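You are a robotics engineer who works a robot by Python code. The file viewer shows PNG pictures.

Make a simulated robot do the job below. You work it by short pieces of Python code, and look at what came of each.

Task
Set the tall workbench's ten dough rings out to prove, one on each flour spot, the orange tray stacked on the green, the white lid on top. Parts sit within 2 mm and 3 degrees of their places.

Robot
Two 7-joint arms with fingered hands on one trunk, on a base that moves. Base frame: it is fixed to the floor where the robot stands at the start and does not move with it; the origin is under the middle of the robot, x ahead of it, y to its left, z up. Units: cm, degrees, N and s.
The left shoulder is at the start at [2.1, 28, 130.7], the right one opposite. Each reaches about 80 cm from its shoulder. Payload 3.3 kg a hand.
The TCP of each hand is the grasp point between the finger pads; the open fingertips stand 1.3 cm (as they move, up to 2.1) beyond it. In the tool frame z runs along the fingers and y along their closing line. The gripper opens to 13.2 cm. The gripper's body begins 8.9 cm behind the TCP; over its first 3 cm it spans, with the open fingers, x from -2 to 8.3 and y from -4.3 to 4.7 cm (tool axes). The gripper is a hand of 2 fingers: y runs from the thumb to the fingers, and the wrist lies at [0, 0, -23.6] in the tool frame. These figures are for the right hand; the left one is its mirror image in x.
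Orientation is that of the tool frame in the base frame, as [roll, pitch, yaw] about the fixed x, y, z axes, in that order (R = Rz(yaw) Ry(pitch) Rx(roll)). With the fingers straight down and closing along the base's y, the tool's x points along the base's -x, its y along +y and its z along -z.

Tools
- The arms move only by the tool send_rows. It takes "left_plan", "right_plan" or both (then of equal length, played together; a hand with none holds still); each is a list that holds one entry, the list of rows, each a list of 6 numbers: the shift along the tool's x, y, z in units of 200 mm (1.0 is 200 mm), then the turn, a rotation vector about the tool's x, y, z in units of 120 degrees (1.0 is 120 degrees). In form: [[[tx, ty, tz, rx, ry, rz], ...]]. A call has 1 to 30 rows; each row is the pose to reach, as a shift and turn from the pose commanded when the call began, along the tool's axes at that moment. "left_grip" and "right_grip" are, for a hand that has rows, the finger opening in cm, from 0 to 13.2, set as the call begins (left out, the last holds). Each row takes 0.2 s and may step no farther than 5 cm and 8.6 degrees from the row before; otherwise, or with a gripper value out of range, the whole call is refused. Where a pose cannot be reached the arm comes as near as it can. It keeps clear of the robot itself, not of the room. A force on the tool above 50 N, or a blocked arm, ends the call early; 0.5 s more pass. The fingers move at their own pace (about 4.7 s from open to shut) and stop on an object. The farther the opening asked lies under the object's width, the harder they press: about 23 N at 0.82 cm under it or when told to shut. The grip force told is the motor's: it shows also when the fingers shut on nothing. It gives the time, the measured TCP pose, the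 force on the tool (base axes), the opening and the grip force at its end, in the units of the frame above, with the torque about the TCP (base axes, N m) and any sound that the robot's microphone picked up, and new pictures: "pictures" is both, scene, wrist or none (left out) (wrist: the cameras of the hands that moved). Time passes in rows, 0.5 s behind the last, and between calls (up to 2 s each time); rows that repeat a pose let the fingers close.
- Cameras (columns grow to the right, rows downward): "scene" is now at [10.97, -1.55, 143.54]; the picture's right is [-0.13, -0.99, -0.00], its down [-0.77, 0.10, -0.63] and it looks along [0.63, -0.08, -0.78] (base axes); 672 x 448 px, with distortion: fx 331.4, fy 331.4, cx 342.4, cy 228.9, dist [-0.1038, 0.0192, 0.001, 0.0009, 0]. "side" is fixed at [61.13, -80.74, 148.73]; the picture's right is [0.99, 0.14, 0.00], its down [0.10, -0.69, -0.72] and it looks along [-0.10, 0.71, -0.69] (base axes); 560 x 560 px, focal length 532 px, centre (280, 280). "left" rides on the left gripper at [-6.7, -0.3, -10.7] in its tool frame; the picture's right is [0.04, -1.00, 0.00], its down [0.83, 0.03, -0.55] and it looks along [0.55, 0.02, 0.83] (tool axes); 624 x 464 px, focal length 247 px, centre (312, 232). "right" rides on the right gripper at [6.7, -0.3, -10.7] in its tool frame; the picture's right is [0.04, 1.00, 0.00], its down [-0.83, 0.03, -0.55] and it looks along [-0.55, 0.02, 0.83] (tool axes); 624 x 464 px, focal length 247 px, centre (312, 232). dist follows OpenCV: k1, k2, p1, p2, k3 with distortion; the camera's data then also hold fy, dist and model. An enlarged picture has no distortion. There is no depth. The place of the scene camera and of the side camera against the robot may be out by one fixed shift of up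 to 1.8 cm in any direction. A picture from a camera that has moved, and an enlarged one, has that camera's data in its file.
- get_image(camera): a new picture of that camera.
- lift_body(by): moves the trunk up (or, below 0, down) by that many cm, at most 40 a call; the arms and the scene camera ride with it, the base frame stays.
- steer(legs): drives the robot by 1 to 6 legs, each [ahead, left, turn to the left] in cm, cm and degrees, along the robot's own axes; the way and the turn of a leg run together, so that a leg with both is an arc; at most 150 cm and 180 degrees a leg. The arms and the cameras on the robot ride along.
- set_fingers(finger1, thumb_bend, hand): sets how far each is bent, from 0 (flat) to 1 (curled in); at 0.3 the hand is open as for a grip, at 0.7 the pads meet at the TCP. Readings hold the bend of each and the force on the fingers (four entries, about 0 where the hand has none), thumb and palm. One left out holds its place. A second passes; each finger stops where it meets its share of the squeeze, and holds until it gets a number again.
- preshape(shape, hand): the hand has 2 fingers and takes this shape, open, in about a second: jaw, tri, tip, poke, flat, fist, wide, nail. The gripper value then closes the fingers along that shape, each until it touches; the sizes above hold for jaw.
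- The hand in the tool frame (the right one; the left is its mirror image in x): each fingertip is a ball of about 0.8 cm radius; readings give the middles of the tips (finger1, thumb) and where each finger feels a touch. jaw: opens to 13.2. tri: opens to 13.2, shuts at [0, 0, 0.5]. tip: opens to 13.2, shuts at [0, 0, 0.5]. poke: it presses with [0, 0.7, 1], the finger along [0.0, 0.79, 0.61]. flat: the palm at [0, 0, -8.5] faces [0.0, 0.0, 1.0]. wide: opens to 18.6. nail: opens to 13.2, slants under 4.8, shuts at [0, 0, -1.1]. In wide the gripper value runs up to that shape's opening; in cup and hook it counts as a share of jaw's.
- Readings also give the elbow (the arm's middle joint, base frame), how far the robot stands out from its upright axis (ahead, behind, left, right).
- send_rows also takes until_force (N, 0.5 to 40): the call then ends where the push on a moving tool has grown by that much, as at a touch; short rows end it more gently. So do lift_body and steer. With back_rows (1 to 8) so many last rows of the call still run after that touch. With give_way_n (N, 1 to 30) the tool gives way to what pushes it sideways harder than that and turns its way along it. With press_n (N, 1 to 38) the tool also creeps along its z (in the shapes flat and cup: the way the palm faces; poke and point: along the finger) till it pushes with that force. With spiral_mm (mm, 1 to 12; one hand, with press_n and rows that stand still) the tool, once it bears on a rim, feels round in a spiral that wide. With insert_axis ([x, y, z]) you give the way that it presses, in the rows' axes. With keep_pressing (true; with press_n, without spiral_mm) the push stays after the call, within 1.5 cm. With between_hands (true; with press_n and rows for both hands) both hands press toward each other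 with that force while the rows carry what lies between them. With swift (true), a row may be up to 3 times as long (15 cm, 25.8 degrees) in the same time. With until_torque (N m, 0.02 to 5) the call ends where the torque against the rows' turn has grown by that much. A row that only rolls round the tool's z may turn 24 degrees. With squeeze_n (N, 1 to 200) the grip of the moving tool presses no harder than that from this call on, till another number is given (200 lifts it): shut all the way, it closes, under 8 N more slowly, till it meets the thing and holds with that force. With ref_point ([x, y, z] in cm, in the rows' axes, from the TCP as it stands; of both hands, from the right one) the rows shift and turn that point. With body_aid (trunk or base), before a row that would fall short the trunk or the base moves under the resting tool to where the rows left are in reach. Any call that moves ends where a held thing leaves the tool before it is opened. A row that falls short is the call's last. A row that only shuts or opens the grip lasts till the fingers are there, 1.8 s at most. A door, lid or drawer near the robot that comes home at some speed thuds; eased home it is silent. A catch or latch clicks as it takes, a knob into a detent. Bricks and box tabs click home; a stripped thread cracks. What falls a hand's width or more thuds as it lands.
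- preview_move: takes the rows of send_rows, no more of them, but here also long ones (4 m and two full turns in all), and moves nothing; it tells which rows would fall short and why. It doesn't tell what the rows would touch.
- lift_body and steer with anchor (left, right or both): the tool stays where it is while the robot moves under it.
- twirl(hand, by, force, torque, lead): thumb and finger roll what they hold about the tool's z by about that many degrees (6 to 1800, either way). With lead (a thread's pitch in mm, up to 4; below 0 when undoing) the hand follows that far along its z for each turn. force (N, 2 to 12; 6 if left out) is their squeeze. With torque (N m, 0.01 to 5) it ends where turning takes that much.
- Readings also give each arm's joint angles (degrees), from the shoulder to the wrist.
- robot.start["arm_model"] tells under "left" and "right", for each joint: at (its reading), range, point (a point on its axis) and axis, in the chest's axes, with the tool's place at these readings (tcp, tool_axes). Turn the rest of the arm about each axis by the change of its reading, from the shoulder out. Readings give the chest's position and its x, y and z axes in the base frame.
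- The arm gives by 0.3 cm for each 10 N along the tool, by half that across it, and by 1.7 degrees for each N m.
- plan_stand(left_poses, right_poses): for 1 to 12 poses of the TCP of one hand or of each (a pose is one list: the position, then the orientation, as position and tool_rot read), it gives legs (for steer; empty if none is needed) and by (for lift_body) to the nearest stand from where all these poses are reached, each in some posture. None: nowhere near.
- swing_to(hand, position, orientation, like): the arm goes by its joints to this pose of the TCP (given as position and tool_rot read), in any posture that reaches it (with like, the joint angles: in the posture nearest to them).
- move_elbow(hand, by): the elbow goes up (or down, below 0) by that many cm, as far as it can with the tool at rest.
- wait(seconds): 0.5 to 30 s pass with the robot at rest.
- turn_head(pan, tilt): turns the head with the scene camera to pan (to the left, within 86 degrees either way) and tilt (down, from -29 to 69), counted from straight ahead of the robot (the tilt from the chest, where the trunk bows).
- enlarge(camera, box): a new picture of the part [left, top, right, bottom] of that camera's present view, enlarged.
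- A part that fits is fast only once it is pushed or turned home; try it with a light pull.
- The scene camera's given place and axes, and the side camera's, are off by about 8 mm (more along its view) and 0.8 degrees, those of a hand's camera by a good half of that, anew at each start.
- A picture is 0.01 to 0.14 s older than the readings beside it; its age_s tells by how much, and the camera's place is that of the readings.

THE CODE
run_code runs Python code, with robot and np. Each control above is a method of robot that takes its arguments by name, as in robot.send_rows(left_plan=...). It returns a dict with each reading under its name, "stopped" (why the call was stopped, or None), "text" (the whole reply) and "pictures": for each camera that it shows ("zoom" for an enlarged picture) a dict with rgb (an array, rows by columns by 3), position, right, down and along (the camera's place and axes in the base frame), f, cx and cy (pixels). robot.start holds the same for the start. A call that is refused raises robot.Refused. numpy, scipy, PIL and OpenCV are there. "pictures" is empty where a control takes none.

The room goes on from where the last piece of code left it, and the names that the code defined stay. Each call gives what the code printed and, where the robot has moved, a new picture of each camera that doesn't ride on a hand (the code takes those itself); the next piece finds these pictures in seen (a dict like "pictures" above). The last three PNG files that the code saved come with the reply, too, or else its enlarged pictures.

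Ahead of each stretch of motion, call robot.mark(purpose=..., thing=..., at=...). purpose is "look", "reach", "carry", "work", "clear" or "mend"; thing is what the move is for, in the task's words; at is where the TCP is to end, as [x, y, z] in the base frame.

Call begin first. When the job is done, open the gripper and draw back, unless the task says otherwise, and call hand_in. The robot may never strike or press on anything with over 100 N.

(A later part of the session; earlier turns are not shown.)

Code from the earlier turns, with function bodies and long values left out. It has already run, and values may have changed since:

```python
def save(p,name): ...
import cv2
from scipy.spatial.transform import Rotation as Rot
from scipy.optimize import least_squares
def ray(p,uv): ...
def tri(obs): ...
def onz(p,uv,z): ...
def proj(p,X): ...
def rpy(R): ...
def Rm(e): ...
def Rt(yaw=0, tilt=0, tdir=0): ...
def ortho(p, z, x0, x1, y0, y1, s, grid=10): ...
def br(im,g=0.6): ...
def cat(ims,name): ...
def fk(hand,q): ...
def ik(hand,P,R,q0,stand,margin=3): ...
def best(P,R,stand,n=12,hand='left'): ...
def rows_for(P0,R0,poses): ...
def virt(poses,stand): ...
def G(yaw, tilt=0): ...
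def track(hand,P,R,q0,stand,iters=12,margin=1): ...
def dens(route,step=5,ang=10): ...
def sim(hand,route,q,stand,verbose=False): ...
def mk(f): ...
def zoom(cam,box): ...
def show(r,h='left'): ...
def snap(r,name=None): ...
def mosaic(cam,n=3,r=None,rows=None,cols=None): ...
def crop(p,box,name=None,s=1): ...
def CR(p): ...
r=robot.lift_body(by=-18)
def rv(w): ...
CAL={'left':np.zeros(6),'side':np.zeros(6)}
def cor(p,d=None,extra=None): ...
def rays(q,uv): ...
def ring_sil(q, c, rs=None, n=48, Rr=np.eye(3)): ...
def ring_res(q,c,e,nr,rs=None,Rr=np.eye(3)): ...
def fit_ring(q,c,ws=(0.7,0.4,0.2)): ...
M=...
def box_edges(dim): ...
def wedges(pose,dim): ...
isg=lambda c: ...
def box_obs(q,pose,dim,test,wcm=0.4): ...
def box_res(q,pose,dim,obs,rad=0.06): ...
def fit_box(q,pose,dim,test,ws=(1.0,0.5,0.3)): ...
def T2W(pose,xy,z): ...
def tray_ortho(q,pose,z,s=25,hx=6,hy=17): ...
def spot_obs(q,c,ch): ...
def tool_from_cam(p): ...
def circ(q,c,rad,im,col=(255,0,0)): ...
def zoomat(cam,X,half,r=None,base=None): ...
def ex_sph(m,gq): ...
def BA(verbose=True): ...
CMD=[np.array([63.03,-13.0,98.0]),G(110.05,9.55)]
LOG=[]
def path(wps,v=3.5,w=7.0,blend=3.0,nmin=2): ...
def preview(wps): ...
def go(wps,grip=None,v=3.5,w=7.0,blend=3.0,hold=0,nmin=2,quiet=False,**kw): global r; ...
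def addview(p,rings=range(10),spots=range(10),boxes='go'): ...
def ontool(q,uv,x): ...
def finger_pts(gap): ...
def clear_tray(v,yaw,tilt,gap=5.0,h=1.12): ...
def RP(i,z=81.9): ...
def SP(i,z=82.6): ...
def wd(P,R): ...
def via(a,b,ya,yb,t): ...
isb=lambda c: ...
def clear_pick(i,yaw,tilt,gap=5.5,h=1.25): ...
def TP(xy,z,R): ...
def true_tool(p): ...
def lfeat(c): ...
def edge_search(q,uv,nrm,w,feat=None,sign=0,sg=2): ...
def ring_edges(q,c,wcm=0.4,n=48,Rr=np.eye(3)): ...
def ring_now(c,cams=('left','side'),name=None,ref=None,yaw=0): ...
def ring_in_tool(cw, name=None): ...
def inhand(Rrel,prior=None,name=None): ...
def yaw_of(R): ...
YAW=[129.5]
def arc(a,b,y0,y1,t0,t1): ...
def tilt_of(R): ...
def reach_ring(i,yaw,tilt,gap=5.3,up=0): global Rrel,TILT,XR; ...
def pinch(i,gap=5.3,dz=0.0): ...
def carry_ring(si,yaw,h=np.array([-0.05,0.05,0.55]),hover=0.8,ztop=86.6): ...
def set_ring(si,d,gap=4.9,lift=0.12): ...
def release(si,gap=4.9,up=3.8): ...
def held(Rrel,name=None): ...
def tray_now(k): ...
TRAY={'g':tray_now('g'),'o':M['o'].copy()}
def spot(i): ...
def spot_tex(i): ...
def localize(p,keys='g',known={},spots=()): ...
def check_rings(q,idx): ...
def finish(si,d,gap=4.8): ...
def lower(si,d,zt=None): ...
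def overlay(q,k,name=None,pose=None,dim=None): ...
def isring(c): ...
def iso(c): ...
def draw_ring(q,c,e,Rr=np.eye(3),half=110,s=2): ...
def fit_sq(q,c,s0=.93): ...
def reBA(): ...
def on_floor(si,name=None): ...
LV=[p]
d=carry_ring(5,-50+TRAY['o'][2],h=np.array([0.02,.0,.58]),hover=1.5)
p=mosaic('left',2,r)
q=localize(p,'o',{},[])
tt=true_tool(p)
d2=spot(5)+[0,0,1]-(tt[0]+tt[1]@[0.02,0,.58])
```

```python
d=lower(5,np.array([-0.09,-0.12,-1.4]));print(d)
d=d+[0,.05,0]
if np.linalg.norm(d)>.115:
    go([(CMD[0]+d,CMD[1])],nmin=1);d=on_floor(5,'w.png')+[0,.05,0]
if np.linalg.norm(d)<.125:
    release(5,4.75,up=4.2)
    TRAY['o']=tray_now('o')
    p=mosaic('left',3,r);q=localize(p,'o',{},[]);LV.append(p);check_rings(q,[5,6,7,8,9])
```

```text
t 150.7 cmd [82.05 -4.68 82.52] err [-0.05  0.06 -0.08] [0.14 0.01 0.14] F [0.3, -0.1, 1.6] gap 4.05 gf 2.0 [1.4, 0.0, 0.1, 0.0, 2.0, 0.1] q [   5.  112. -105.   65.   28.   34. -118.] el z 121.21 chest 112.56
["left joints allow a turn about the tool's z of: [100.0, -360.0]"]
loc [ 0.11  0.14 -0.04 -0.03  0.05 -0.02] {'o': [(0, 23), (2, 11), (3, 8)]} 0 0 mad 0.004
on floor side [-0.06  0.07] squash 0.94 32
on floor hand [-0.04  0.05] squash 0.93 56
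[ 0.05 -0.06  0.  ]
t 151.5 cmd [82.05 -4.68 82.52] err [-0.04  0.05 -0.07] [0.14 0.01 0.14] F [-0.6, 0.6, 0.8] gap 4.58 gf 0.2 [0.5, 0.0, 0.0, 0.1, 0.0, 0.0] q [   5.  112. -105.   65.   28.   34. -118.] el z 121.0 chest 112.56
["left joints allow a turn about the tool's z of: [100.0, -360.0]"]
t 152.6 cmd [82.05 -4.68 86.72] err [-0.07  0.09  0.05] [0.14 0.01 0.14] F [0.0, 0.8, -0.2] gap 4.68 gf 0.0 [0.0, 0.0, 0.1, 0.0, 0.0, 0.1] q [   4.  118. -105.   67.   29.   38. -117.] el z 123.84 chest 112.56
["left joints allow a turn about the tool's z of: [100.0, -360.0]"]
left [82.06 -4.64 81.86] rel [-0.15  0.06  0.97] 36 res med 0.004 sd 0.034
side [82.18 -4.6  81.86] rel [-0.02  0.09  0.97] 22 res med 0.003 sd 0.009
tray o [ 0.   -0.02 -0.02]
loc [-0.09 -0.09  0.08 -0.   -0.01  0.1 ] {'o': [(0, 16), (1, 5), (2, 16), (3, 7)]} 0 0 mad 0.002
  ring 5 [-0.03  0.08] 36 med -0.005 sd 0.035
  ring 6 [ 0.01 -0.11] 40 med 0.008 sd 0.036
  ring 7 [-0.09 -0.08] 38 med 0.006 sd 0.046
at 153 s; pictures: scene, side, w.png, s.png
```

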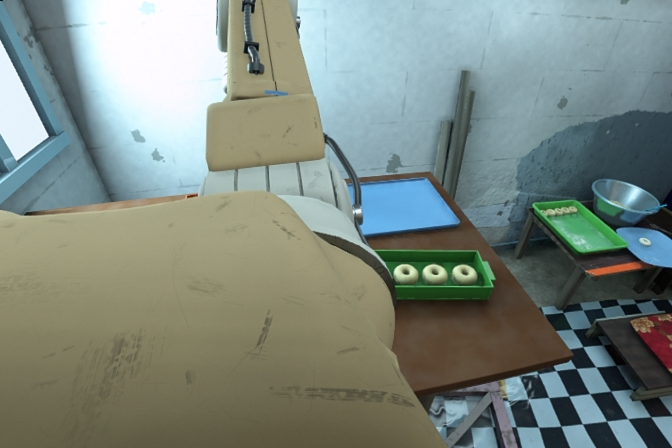

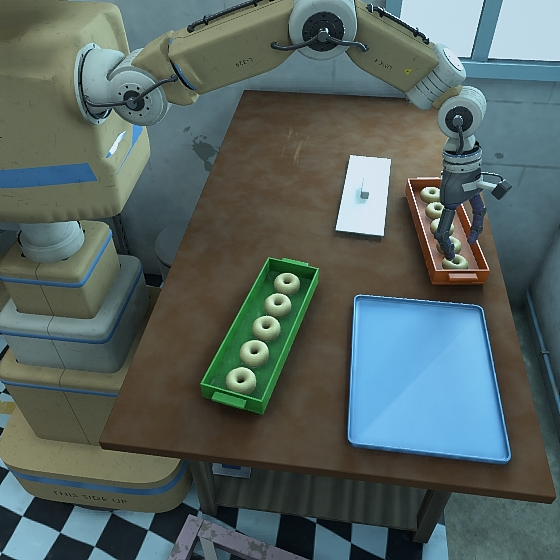

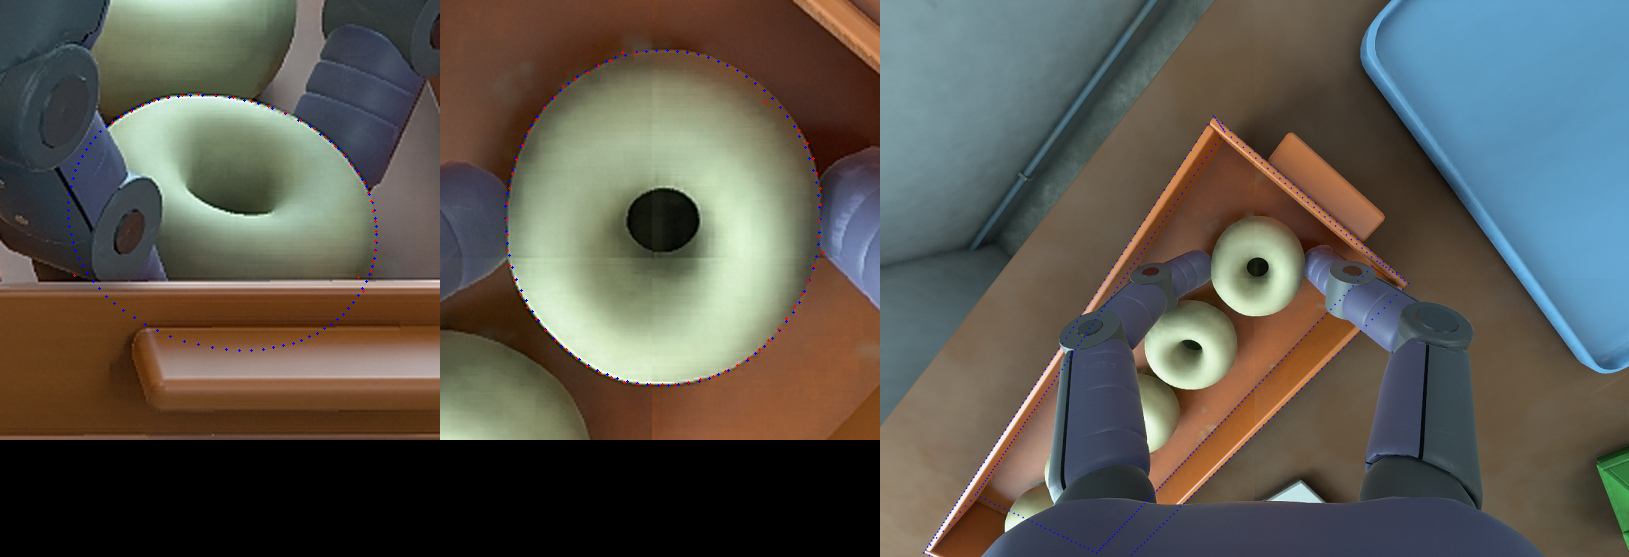

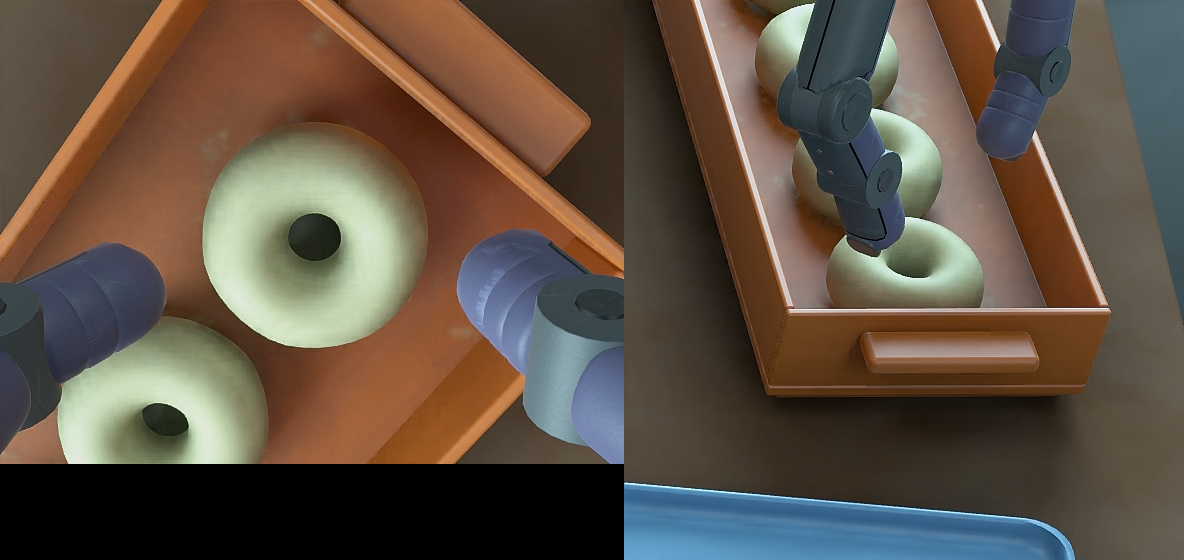

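```python
yo=90+TRAY['o'][2];c=np.r_[TRAY['o'][:2]+[-.08,0],83.0]
w=arc(CMD[0],c+[0,0,4.6],YAW[0],yo,-15,0)+[(c,G(yo))];print(preview(w))
robot.mark(purpose='reach',thing='orange tray',at=list(c))
go(w,grip=11.6,v=2.5,w=7.8,blend=1.0);YAW[0]=yo
p=mosaic('left',3,r);q=localize(p,'o',{},[]);LV.append(p);tt=true_tool(p);print(tt[0]-np.r_[TRAY['o'][:2],83],rpy(tt[1]));check_rings(q,[5,6,7,8,9])
cat([cv2.resize(overlay(q,'o'),None,fx=.5,fy=.5,interpolation=cv2.INTER_AREA),br(zoomat('side',c,60)['rgb'],.8)],'w.png')
```

```text
every row is in reach
t 157.4 cmd [80.71  6.16 83.  ] err [ 0.15 -0.07  0.13] [ 0.21 -0.07 -0.16] F [-0.5, -0.1, -0.6] gap 11.27 gf 0.1 [0.0, 0.1, 0.1, 0.1, 0.0, 0.0] q [  40.  109. -117.   44.  -24.   59.  -22.] el z 117.5 chest 112.56
["left joints allow a turn about the tool's z of: [200.0, -220.0]"]
loc [-0.07  0.03  0.01  0.    0.05  0.02] {'o': [(0, 19), (2, 19), (3, 10)]} 0 0 mad 0.001
[ 0.06 -0.05  0.07] [-180.      0.19  -82.65]
  ring 5 [-0.02  0.07] 39 med 0.011 sd 0.031
  ring 6 [ 0.01 -0.06] 39 med 0.016 sd 0.054
  ring 7 [-0.09 -0.01] 47 med 0.007 sd 0.020
  ring 8 [ 0.05 -0.09] 48 med -0.007 sd 0.009
at 157 s; pictures: scene, side, w.png
```

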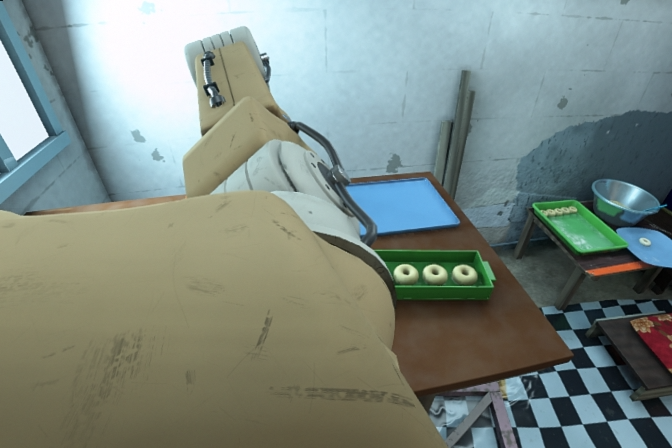

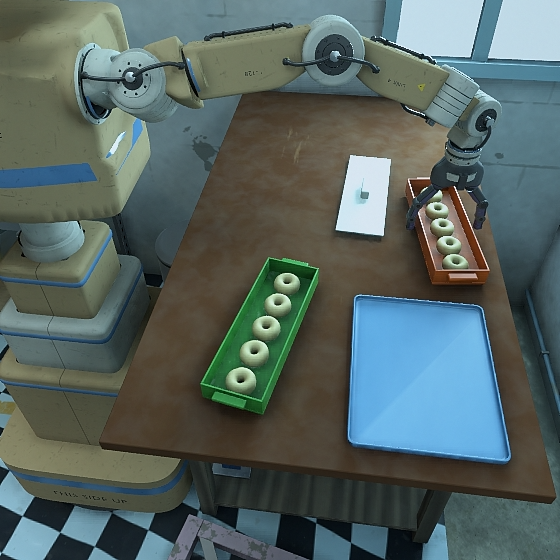

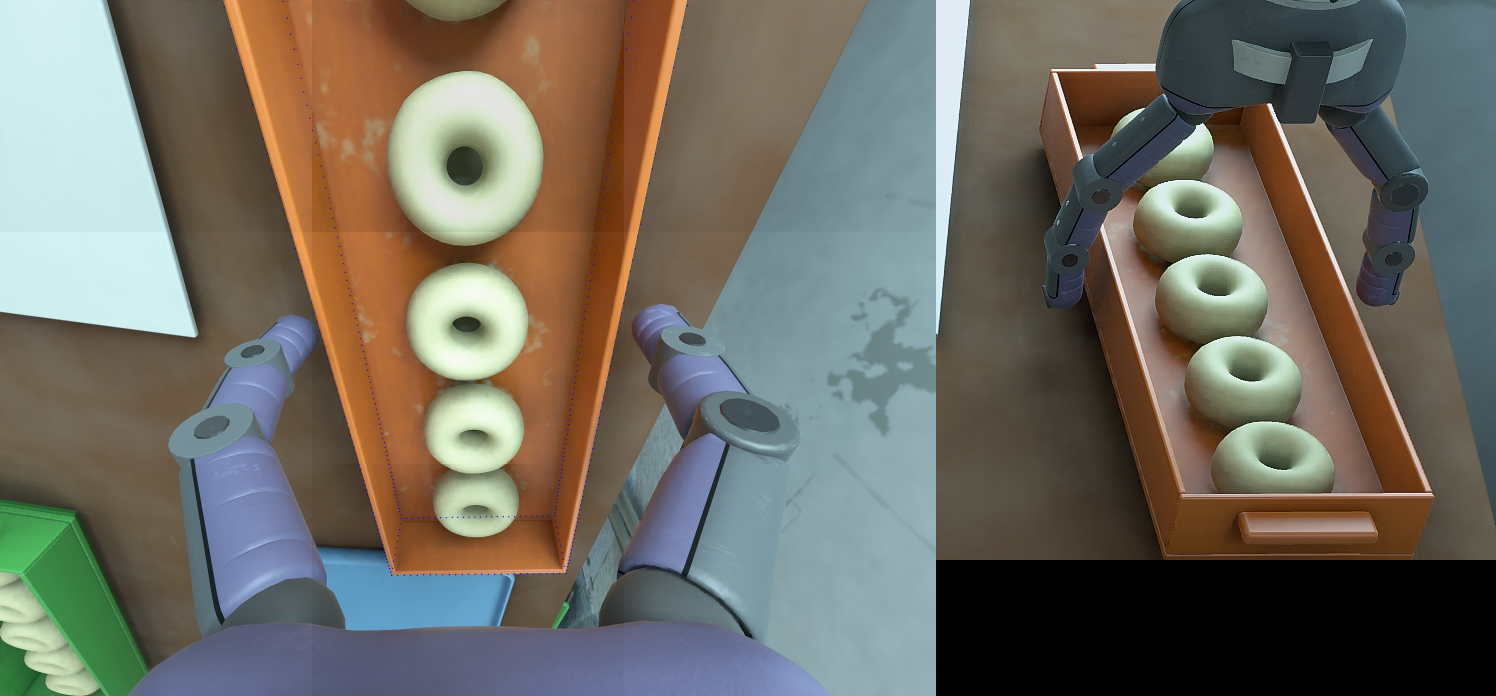

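```python
ringloc={}
for i in (5,6,7,8):
    f=fit_ring(q,spot(i)+[0,0,.97],(.4,.2));ringloc[i]=(f[0]-np.r_[TRAY['o'][:2],M['dim'][3]])@rv([0,0,TRAY['o'][2]])
def P6(x): return np.array([x[0],x[1],M['dim'][3]+x[3]]),rv([0,0,x[2]])@rv([x[4],x[5],0])
def to6(P,R):
    yw=np.degrees(np.arctan2(R[1,0]-R[0,1],R[0,0]+R[1,1]));w=Rot.from_matrix(rv([0,0,yw]).T@R).as_rotvec(degrees=True);return np.r_[P[:2],yw,P[2]-M['dim'][3],w[:2]]
def fit6(qs,x0,sig=(1,1,2,1,2,2),rings=True,ws=(.8,.4,.2),dim=None,test=None):
    x=np.array(x0,float);dim=M['dim'] if dim is None else dim;test=test or iso
    for w in ws:
        P,R=P6(x);ob=[box_obs(q,x,dim,test,w) for q in qs]
        ro=[(q,l)+ring_edges(q,P+R@l,w*.7,48,R) for q in qs for l in (ringloc.values() if rings else [])];ro=[a for a in ro if len(a[2])>20]
        def f(x):
            P,R=P6(x);return np.r_[np.concatenate([box_res(q,x,dim,o) for q,o in zip(qs,ob)]+[.6*ring_res(q,P+R@l,e,n,None,R) for q,l,e,n in ro]),(x-x0)/np.array(sig)*.02]
        s=least_squares(f,x,loss='cauchy',f_scale=w/8);x=s.x
    print('fit',x,[[(a,len(b)) for a,b in o] for o in ob],len(ro),'mad %.3f'%np.median(np.abs(s.fun)));return x
Pt_,Rt_=P6(np.r_[TRAY['o'],0,0,0]);INH=(tt[1].T@(Pt_-tt[0]),tt[1].T@Rt_)
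def tray_in_hand():
    global INH
    p=mosaic('left',2,r);Pn,Rn=tool_from_cam(p);x=fit6([cor(p)],to6(Pn+Rn@INH[0],Rn@INH[1]));P,R=P6(x);new=(Rn.T@(P-Pn),Rn.T@R)
    print('in hand',new[0],'change',new[0]-INH[0],Rot.from_matrix(new[1]@INH[1].T).as_rotvec(degrees=True));INH=new;return p,x
go([tuple(CMD)],grip=8.6,squeeze_n=14,nmin=1);print(r['left_fingertips'],r.get('left_touch'))
p,x=tray_in_hand()
robot.mark(purpose='carry',thing='orange tray',at=list(np.r_[TRAY['g'][:2],86.4]))
go([(CMD[0]+[0,0,1.5],CMD[1])],v=0.6)
p,x=tray_in_hand();overlay(cor(p),'o','w.png',pose=x);
```

```text
t 158.5 cmd [80.71  6.16 83.  ] err [ 0.15 -0.04  0.16] [ 0.31 -0.06 -0.16] F [-1.1, -0.4, 0.0] gap 9.27 gf 14.1 [12.8, 0.0, 0.1, 0.0, 12.2, 0.0] q [  40.  109. -117.   44.  -24.   59.  -22.] el z 117.5 chest 112.56
["left joints allow a turn about the tool's z of: [200.0, -220.0]"]
[[0.03, 5.24, 0.63], [0.05, -5.42, 0.46]] [[-0.01, 4.78, 0.6], [-0.06, -4.77, 0.48]]
fit [80.95  6.21  7.45  0.04 -0.04  0.11] [[(0, 19), (2, 19), (3, 10)]] 4 mad 0.007
in hand [-0.03 -0.04  2.59] change [ 0.02 -0.09 -0.02] [-0.11  0.1   0.02]
t 159.8 cmd [80.71  6.16 84.5 ] err [ 0.04  0.04 -0.08] [-0.1  -0.01  0.04] F [0.9, -0.4, -2.6] gap 9.05 gf 12.4 [11.7, 0.0, 0.1, 0.0, 11.7, 0.1] q [  38.  111. -114.   45.  -25.   60.  -23.] el z 118.71 chest 112.56
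["left joints allow a turn about the tool's z of: [200.0, -220.0]"]
fit [80.99  6.3   7.46  1.36 -0.45  0.13] [[(0, 19), (2, 19), (3, 10)]] 4 mad 0.007
in hand [-0.02 -0.04  2.57] change [ 0.01  0.   -0.01] [ 0.04  0.17 -0.  ]
at 160 s; pictures: scene, side, w.png
```

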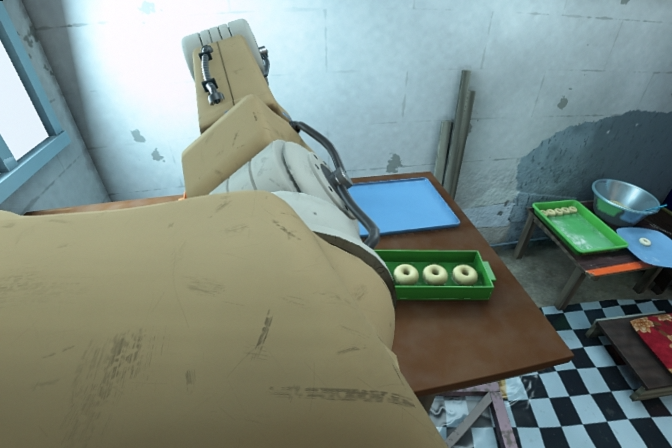

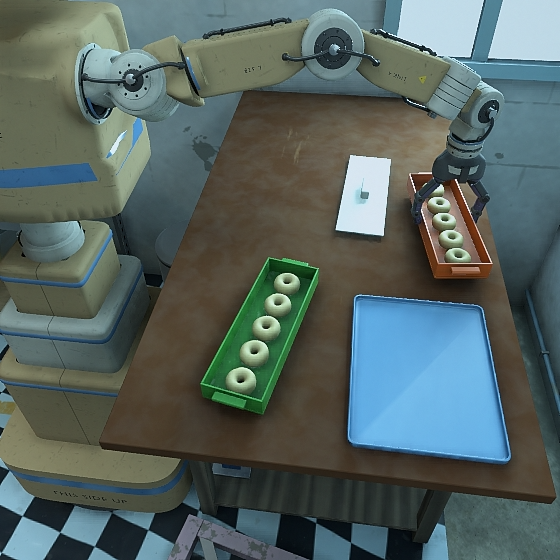

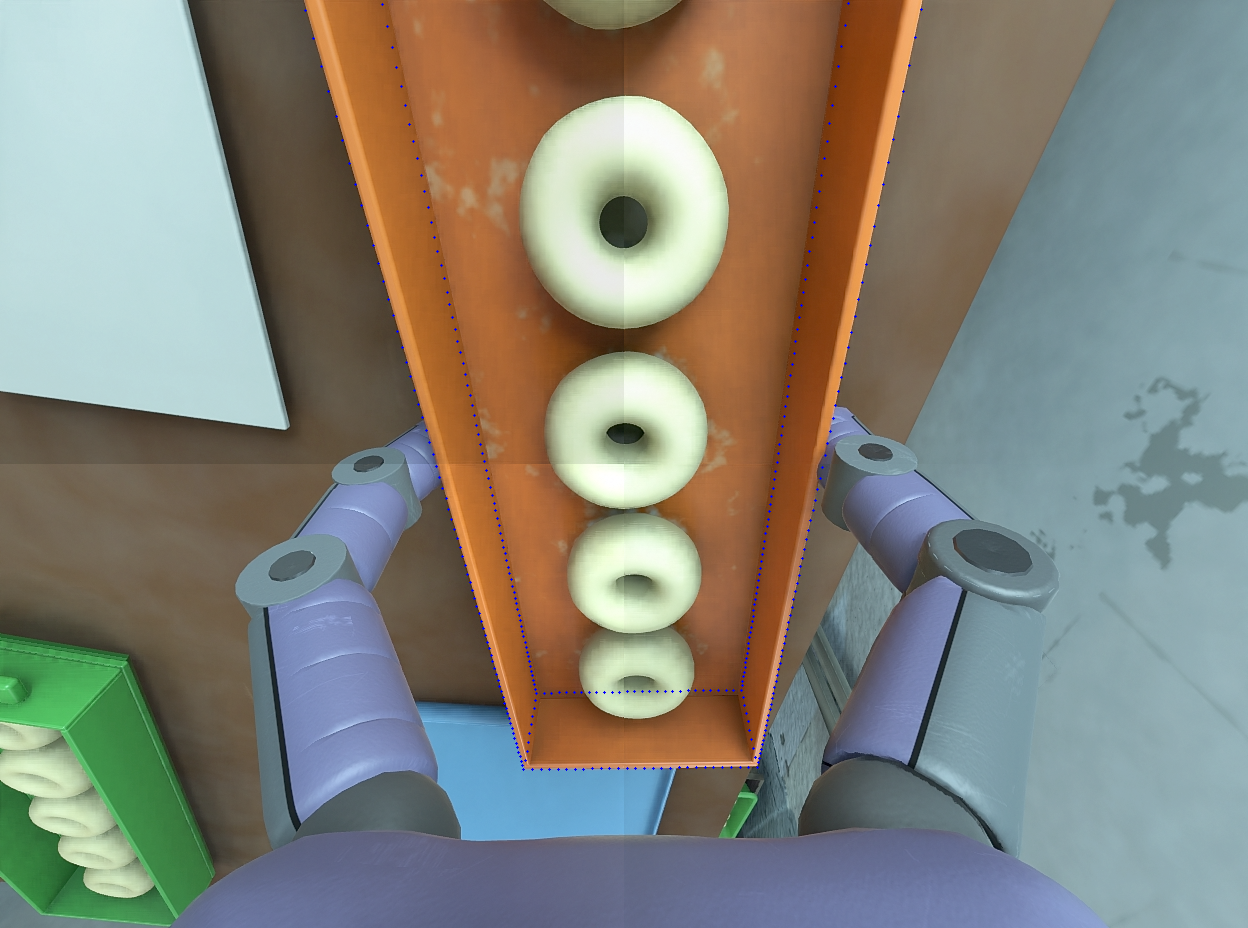

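```python
TRAY['g']=tray_now('g')
def tool_for(P,R): Rt=R@INH[1].T;return P-Rt@INH[0],Rt
Pg=np.r_[TRAY['g'][:2],M['dim'][2]];Rg=rv([0,0,TRAY['g'][2]]);goal,Rgo=tool_for(Pg,Rg);goal[:2]+=[-.12,.08];print(goal,rpy(Rgo))
a=CMD[0].copy();a[2]=88.2
w=[(a+[-1,-2,0],CMD[1]),(goal+[0,0,2.4],Rgo),(goal+[0,0,1.15],Rgo)];print(preview(w+[(goal,Rgo)]))
go(w,v=2.2,blend=1.5)
p,x=tray_in_hand()
def both(p,x):
    ps=mosaic('side',5,rows=[1,2,3],cols=[1,2]);qs=cor(ps)
    g=fit_box(qs,TRAY['g'],M['dim'],isg,(.3,.15))[0];print('green',g-TRAY['g'])
    xs=fit6([qs],x,sig=(1,1,2,.08,.2,.2));print('rel side',(np.r_[xs[:2]-TRAY['g'][:2],0]@Rg)[:2],xs[2]-TRAY['g'][2],xs[3]-(M['dim'][2]-M['dim'][3]),xs[4:])
    print('rel hand',(np.r_[x[:2]-TRAY['g'][:2],0]@Rg)[:2],x[2]-TRAY['g'][2],x[3]-(M['dim'][2]-M['dim'][3]),x[4:])
    crop({'rgb':overlay(qs,'o',pose=xs)},[900,1100,1700,2130],'s.png');save({'rgb':p['small']},'w.png');return xs,ps
xs,ps=both(p,x)
```

```text
tray g [ 0.05 -0.03  0.23]
[ 49.8  -24.15  86.42] [-179.93    0.46 -101.31]
every row is in reach
t 165.0 cmd [ 49.8  -24.15  87.57] err [-0.09  0.09  0.01] [-0.07 -0.02 -0.19] F [-0.6, 0.4, -4.0] gap 9.04 gf 12.2 [11.6, 0.1, 0.0, 0.1, 11.6, 0.0] q [ -1. 130. -22. 128. -46.  18.  26.] el z 130.49 chest 112.52
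["left joints allow a turn about the tool's z of: [200.0, -140.0]"]
fit [ 49.91 -23.99 -11.38   4.5   -0.38   0.07] [[(0, 17), (2, 19), (3, 10)]] 4 mad 0.007
in hand [-0.01 -0.04  2.57] change [ 0.01 -0.   -0.  ] [-0.06  0.33 -0.01]
green [-0. -0. -0.]
fit [ 49.85 -24.06 -11.3    4.51  -0.25   0.11] [[(1, 5), (2, 17), (4, 18), (7, 10), (8, 3), (11, 4)]] 4 mad 0.009
rel side [-0.14  0.11] -0.08637814616376716 1.1228119423603857 [-0.25  0.11]
rel hand [-0.1  0.2] -0.1724776886219903 1.1117213872442768 [-0.38  0.07]
at 165 s; pictures: scene, side, s.png, w.png
```

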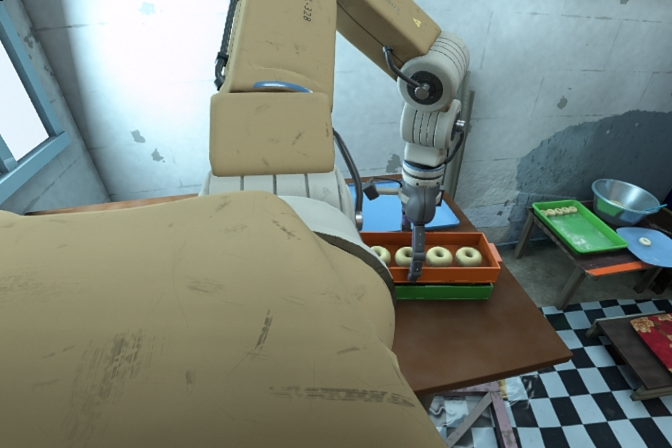

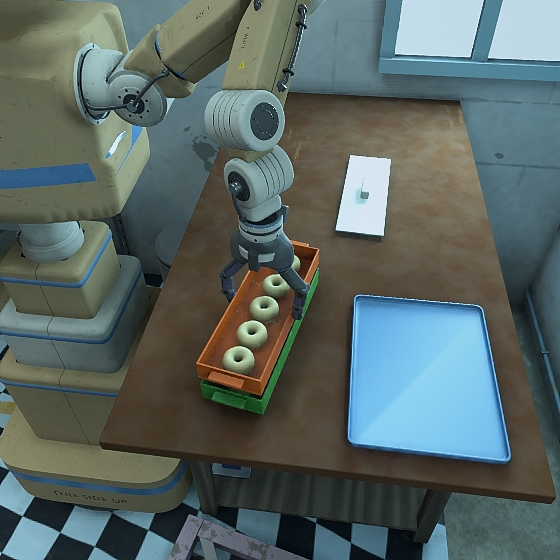

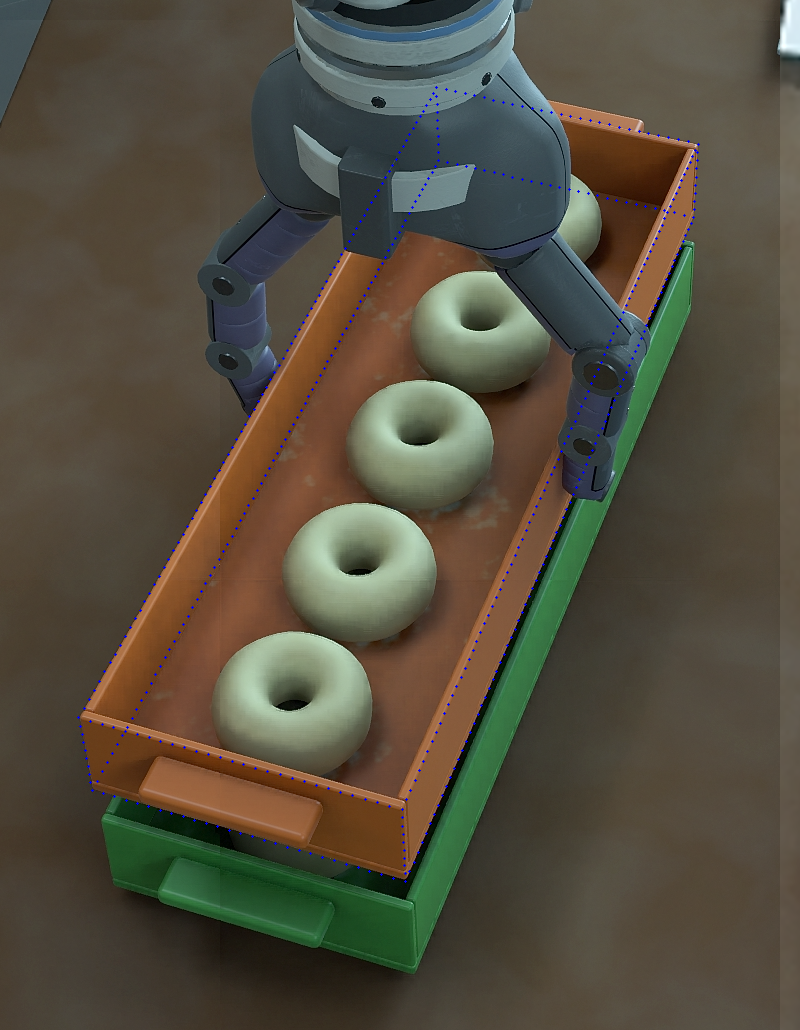

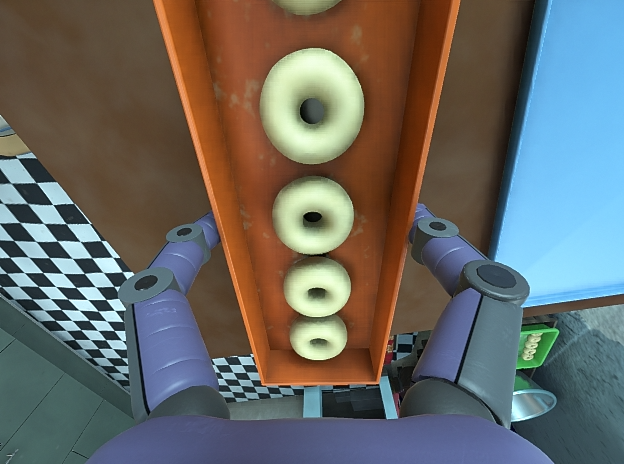

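```python
CAL['scene']=np.zeros(6)
def scene_view():
    z=zoom('scene',[395,225,510,305]);z['cam']='scene';z['cx']-=.5;z['cy']-=.5;z['rgb']=np.ascontiguousarray(z['rgb']);return z
zsc=scene_view();q=cor(zsc)
E=wedges(TRAY['g'],M['dim']);print([proj(q,E[k,:2]).round(0).tolist() for k in (9,11)]);E=wedges(xs,M['dim']);print([proj(q,E[k,:2]).round(0).tolist() for k in (9,11)])
crop({'rgb':br(zsc['rgb'],.7)},[336,0,672,448],'w.png',2.5);
```

```text
[[[459.0, 259.0], [483.0, 191.0]], [[549.0, 474.0], [579.0, 405.0]]]
[[[490.0, 170.0], [516.0, 95.0]], [[589.0, 383.0], [622.0, 307.0]]]
at 165 s; pictures: w.png
```

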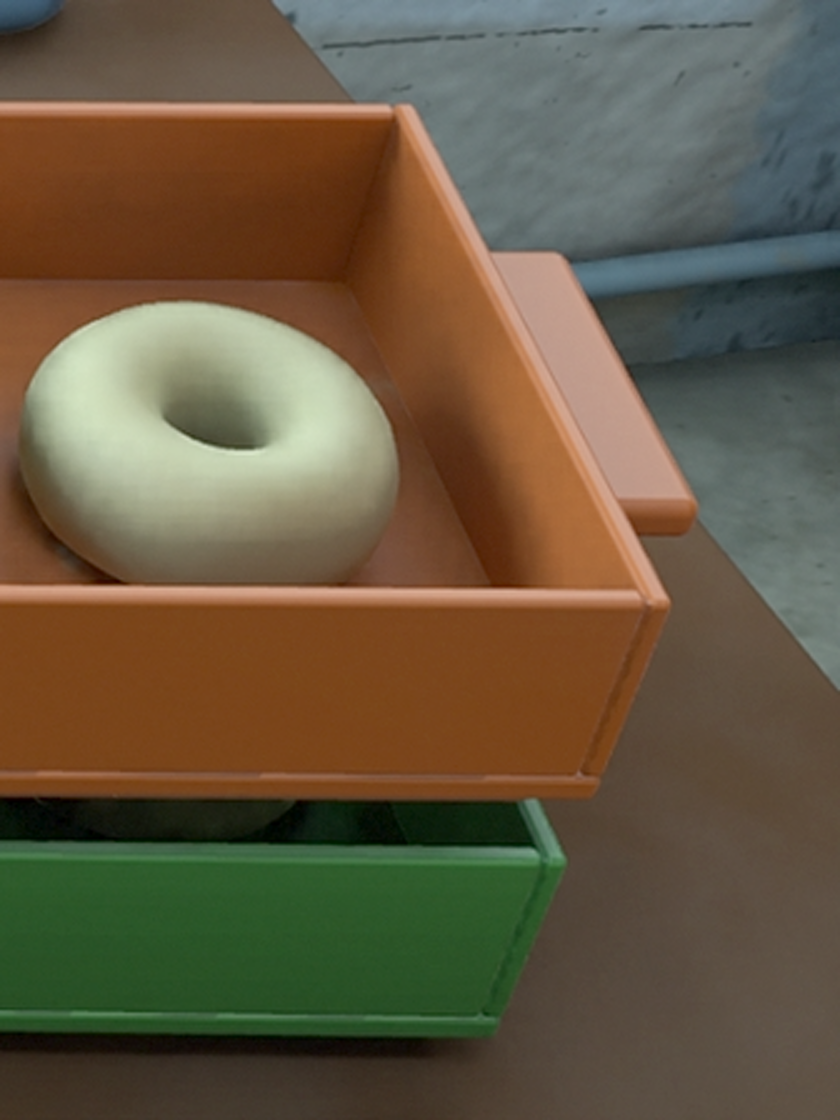

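```python
def correct(x,Pt,Rt):
    P,R=P6(x);dR=Rt@R.T;return Pt+dR@(CMD[0]-P),dR@CMD[1]
x0=xs.copy();x0[1]-=.02
w=[correct(x0,Pg+[0,0,.62],Rg)];print(w[0][0]-CMD[0])
go(w,v=.3)
p,x=tray_in_hand();xs,ps=both(p,x)
```

```text
[ 0.11 -0.13 -0.5 ]
t 166.3 cmd [ 49.91 -24.28  87.07] err [-0.1   0.17  0.01] [ 0.08 -0.04 -0.28] F [0.2, -0.2, -3.1] gap 9.04 gf 12.3 [11.6, 0.0, 0.0, 0.0, 11.6, 0.0] q [ -2. 130. -21. 127. -46.  17.  26.] el z 130.28 chest 112.52
["left joints allow a turn about the tool's z of: [200.0, -140.0]"]
fit [ 50.05 -23.97 -11.35   4.03   0.83   0.08] [[(0, 18), (2, 19), (3, 10)]] 4 mad 0.007
in hand [-0.03 -0.04  2.57] change [-0.03  0.   -0.  ] [-0.1  -0.77 -0.01]
green [-0. -0. -0.]
fit [ 50.08 -24.08 -11.28   4.05   1.27   0.05] [[(1, 5), (2, 17), (4, 15), (7, 8), (8, 4), (11, 4)]] 4 mad 0.008
rel side [0.09 0.14] -0.0679381301018065 0.6688588577111583 [1.27 0.05]
rel hand [0.04 0.24] -0.13748498863593994 0.6411923252007208 [0.83 0.08]
at 166 s; pictures: scene, side, s.png, w.png
```

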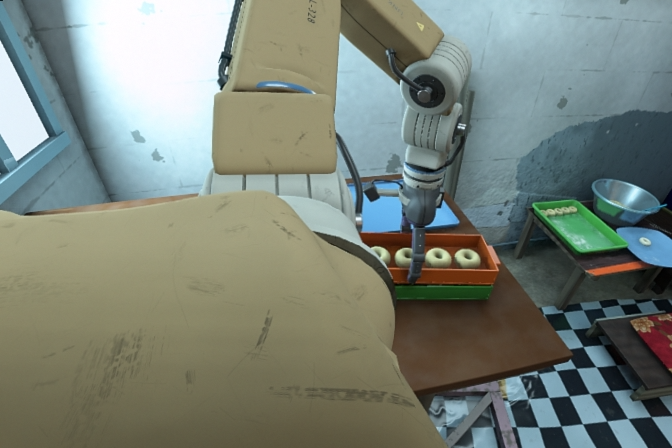

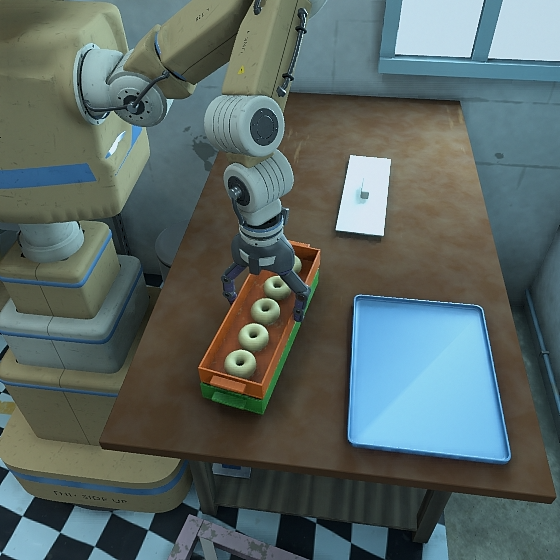

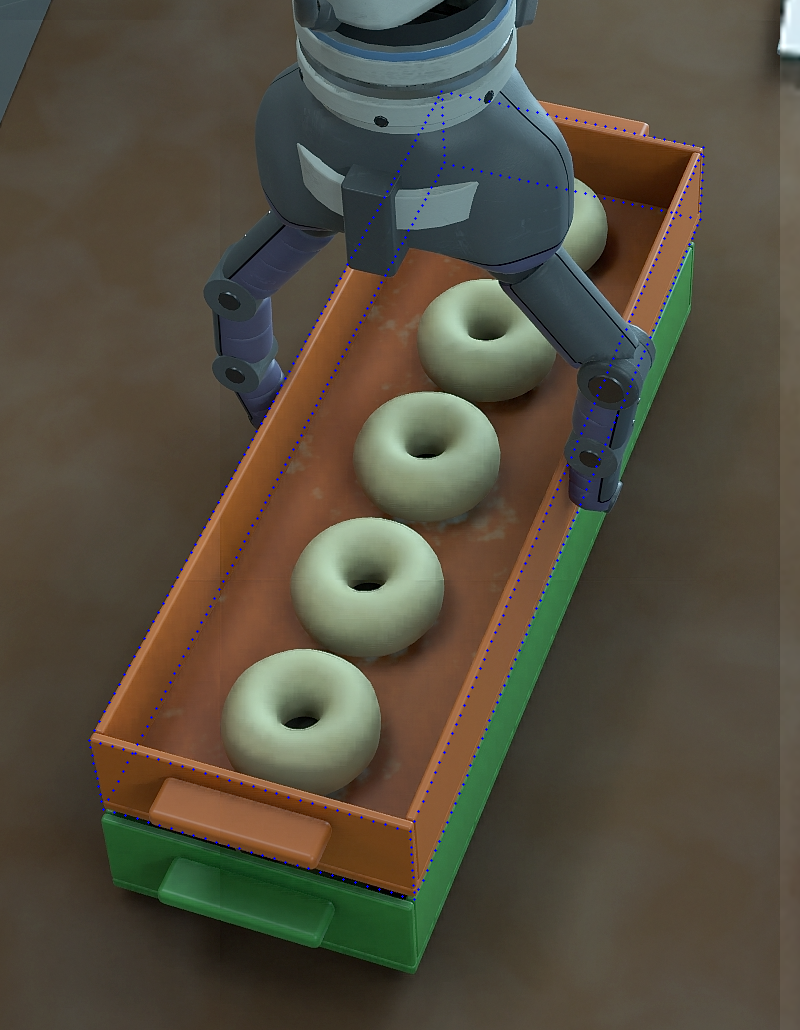

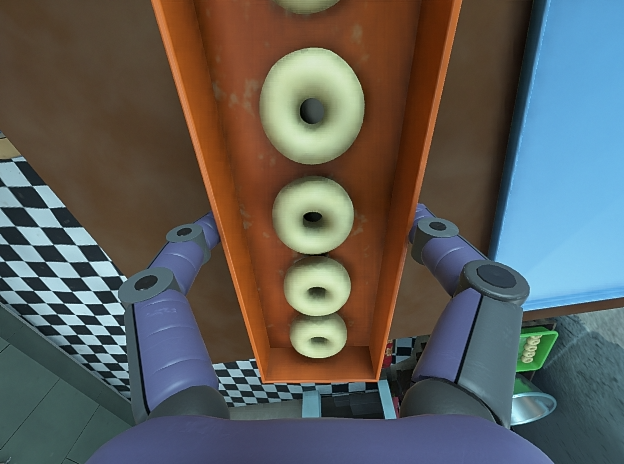

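```python
zsc2=scene_view();a=crop({'rgb':br(zsc2['rgb'],.7)},[436,200,672,448],None,3)
cn=T2W(TRAY['g'],[[4.8,-14.6],[4.8,14.6]],83.85)
def corner(X):
    z=zoomat('side',X,46);u=proj(cor(z),X)[0].astype(int);return crop({'rgb':br(z['rgb'],.7)},[u[0]-70,u[1]-120,u[0]+50,u[1]+100],None,3.4)
cat([a,corner(cn[0]),corner(cn[1])],'w.png');print(r['left_moment'],LOG[-2][2]['left_moment'])
```

```text
[0.0, 0.0, 0.01] [0.0, 0.01, -0.01]
at 166 s; pictures: w.png
```

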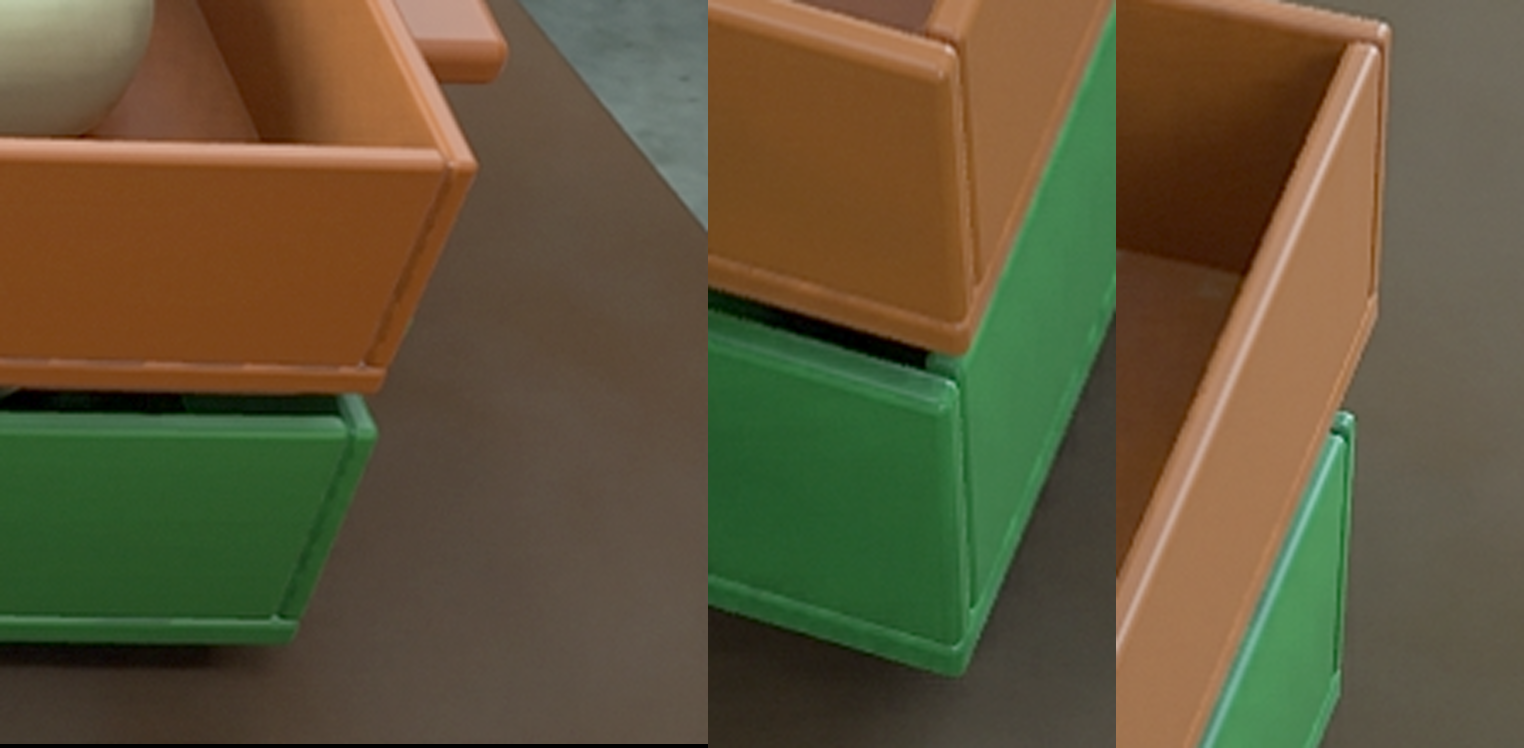

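```python
go([(CMD[0]+Rg@[-.05,-.19,0.0],CMD[1]),(CMD[0]+Rg@[-.05,-.19,-.15],CMD[1])],v=.12,blend=.02)
p,x=tray_in_hand();xs,ps=both(p,x)
def corners():
    a=crop({'rgb':br(scene_view()['rgb'],.7)},[436,200,672,448],None,3);cat([a,corner(cn[0]),corner(cn[1])],'w.png');print(r['left_moment'])
corners()
```

```text
t 167.5 cmd [ 49.82 -24.46  86.92] err [-0.11  0.05  0.13] [ 0.08 -0.04 -0.28] F [0.0, -0.4, -2.8] gap 9.04 gf 12.6 [11.6, 0.1, 0.1, 0.0, 11.6, 0.0] q [ -3. 130. -21. 127. -46.  17.  27.] el z 130.09 chest 112.52
["left joints allow a turn about the tool's z of: [200.0, -140.0]"]
fit [ 49.94 -24.22 -11.32   3.96   0.24   0.07] [[(0, 17), (2, 19), (3, 10)]] 4 mad 0.007
in hand [-0.01 -0.04  2.57] change [ 0.02 -0.    0.  ] [0.08 0.59 0.01]
green [-0. -0. -0.]
fit [ 49.93 -24.31 -11.28   4.     0.32   0.01] [[(1, 5), (2, 17), (4, 18), (7, 10), (8, 4), (11, 4)]] 4 mad 0.008
rel side [-0.02 -0.12] -0.06560590868343041 0.6159721955692206 [0.32 0.01]
rel hand [-0.01 -0.03] -0.11326453936421288 0.5804234516866873 [0.24 0.07]
[0.03, 0.0, -0.04]
at 168 s; pictures: scene, side, s.png, w.png
```

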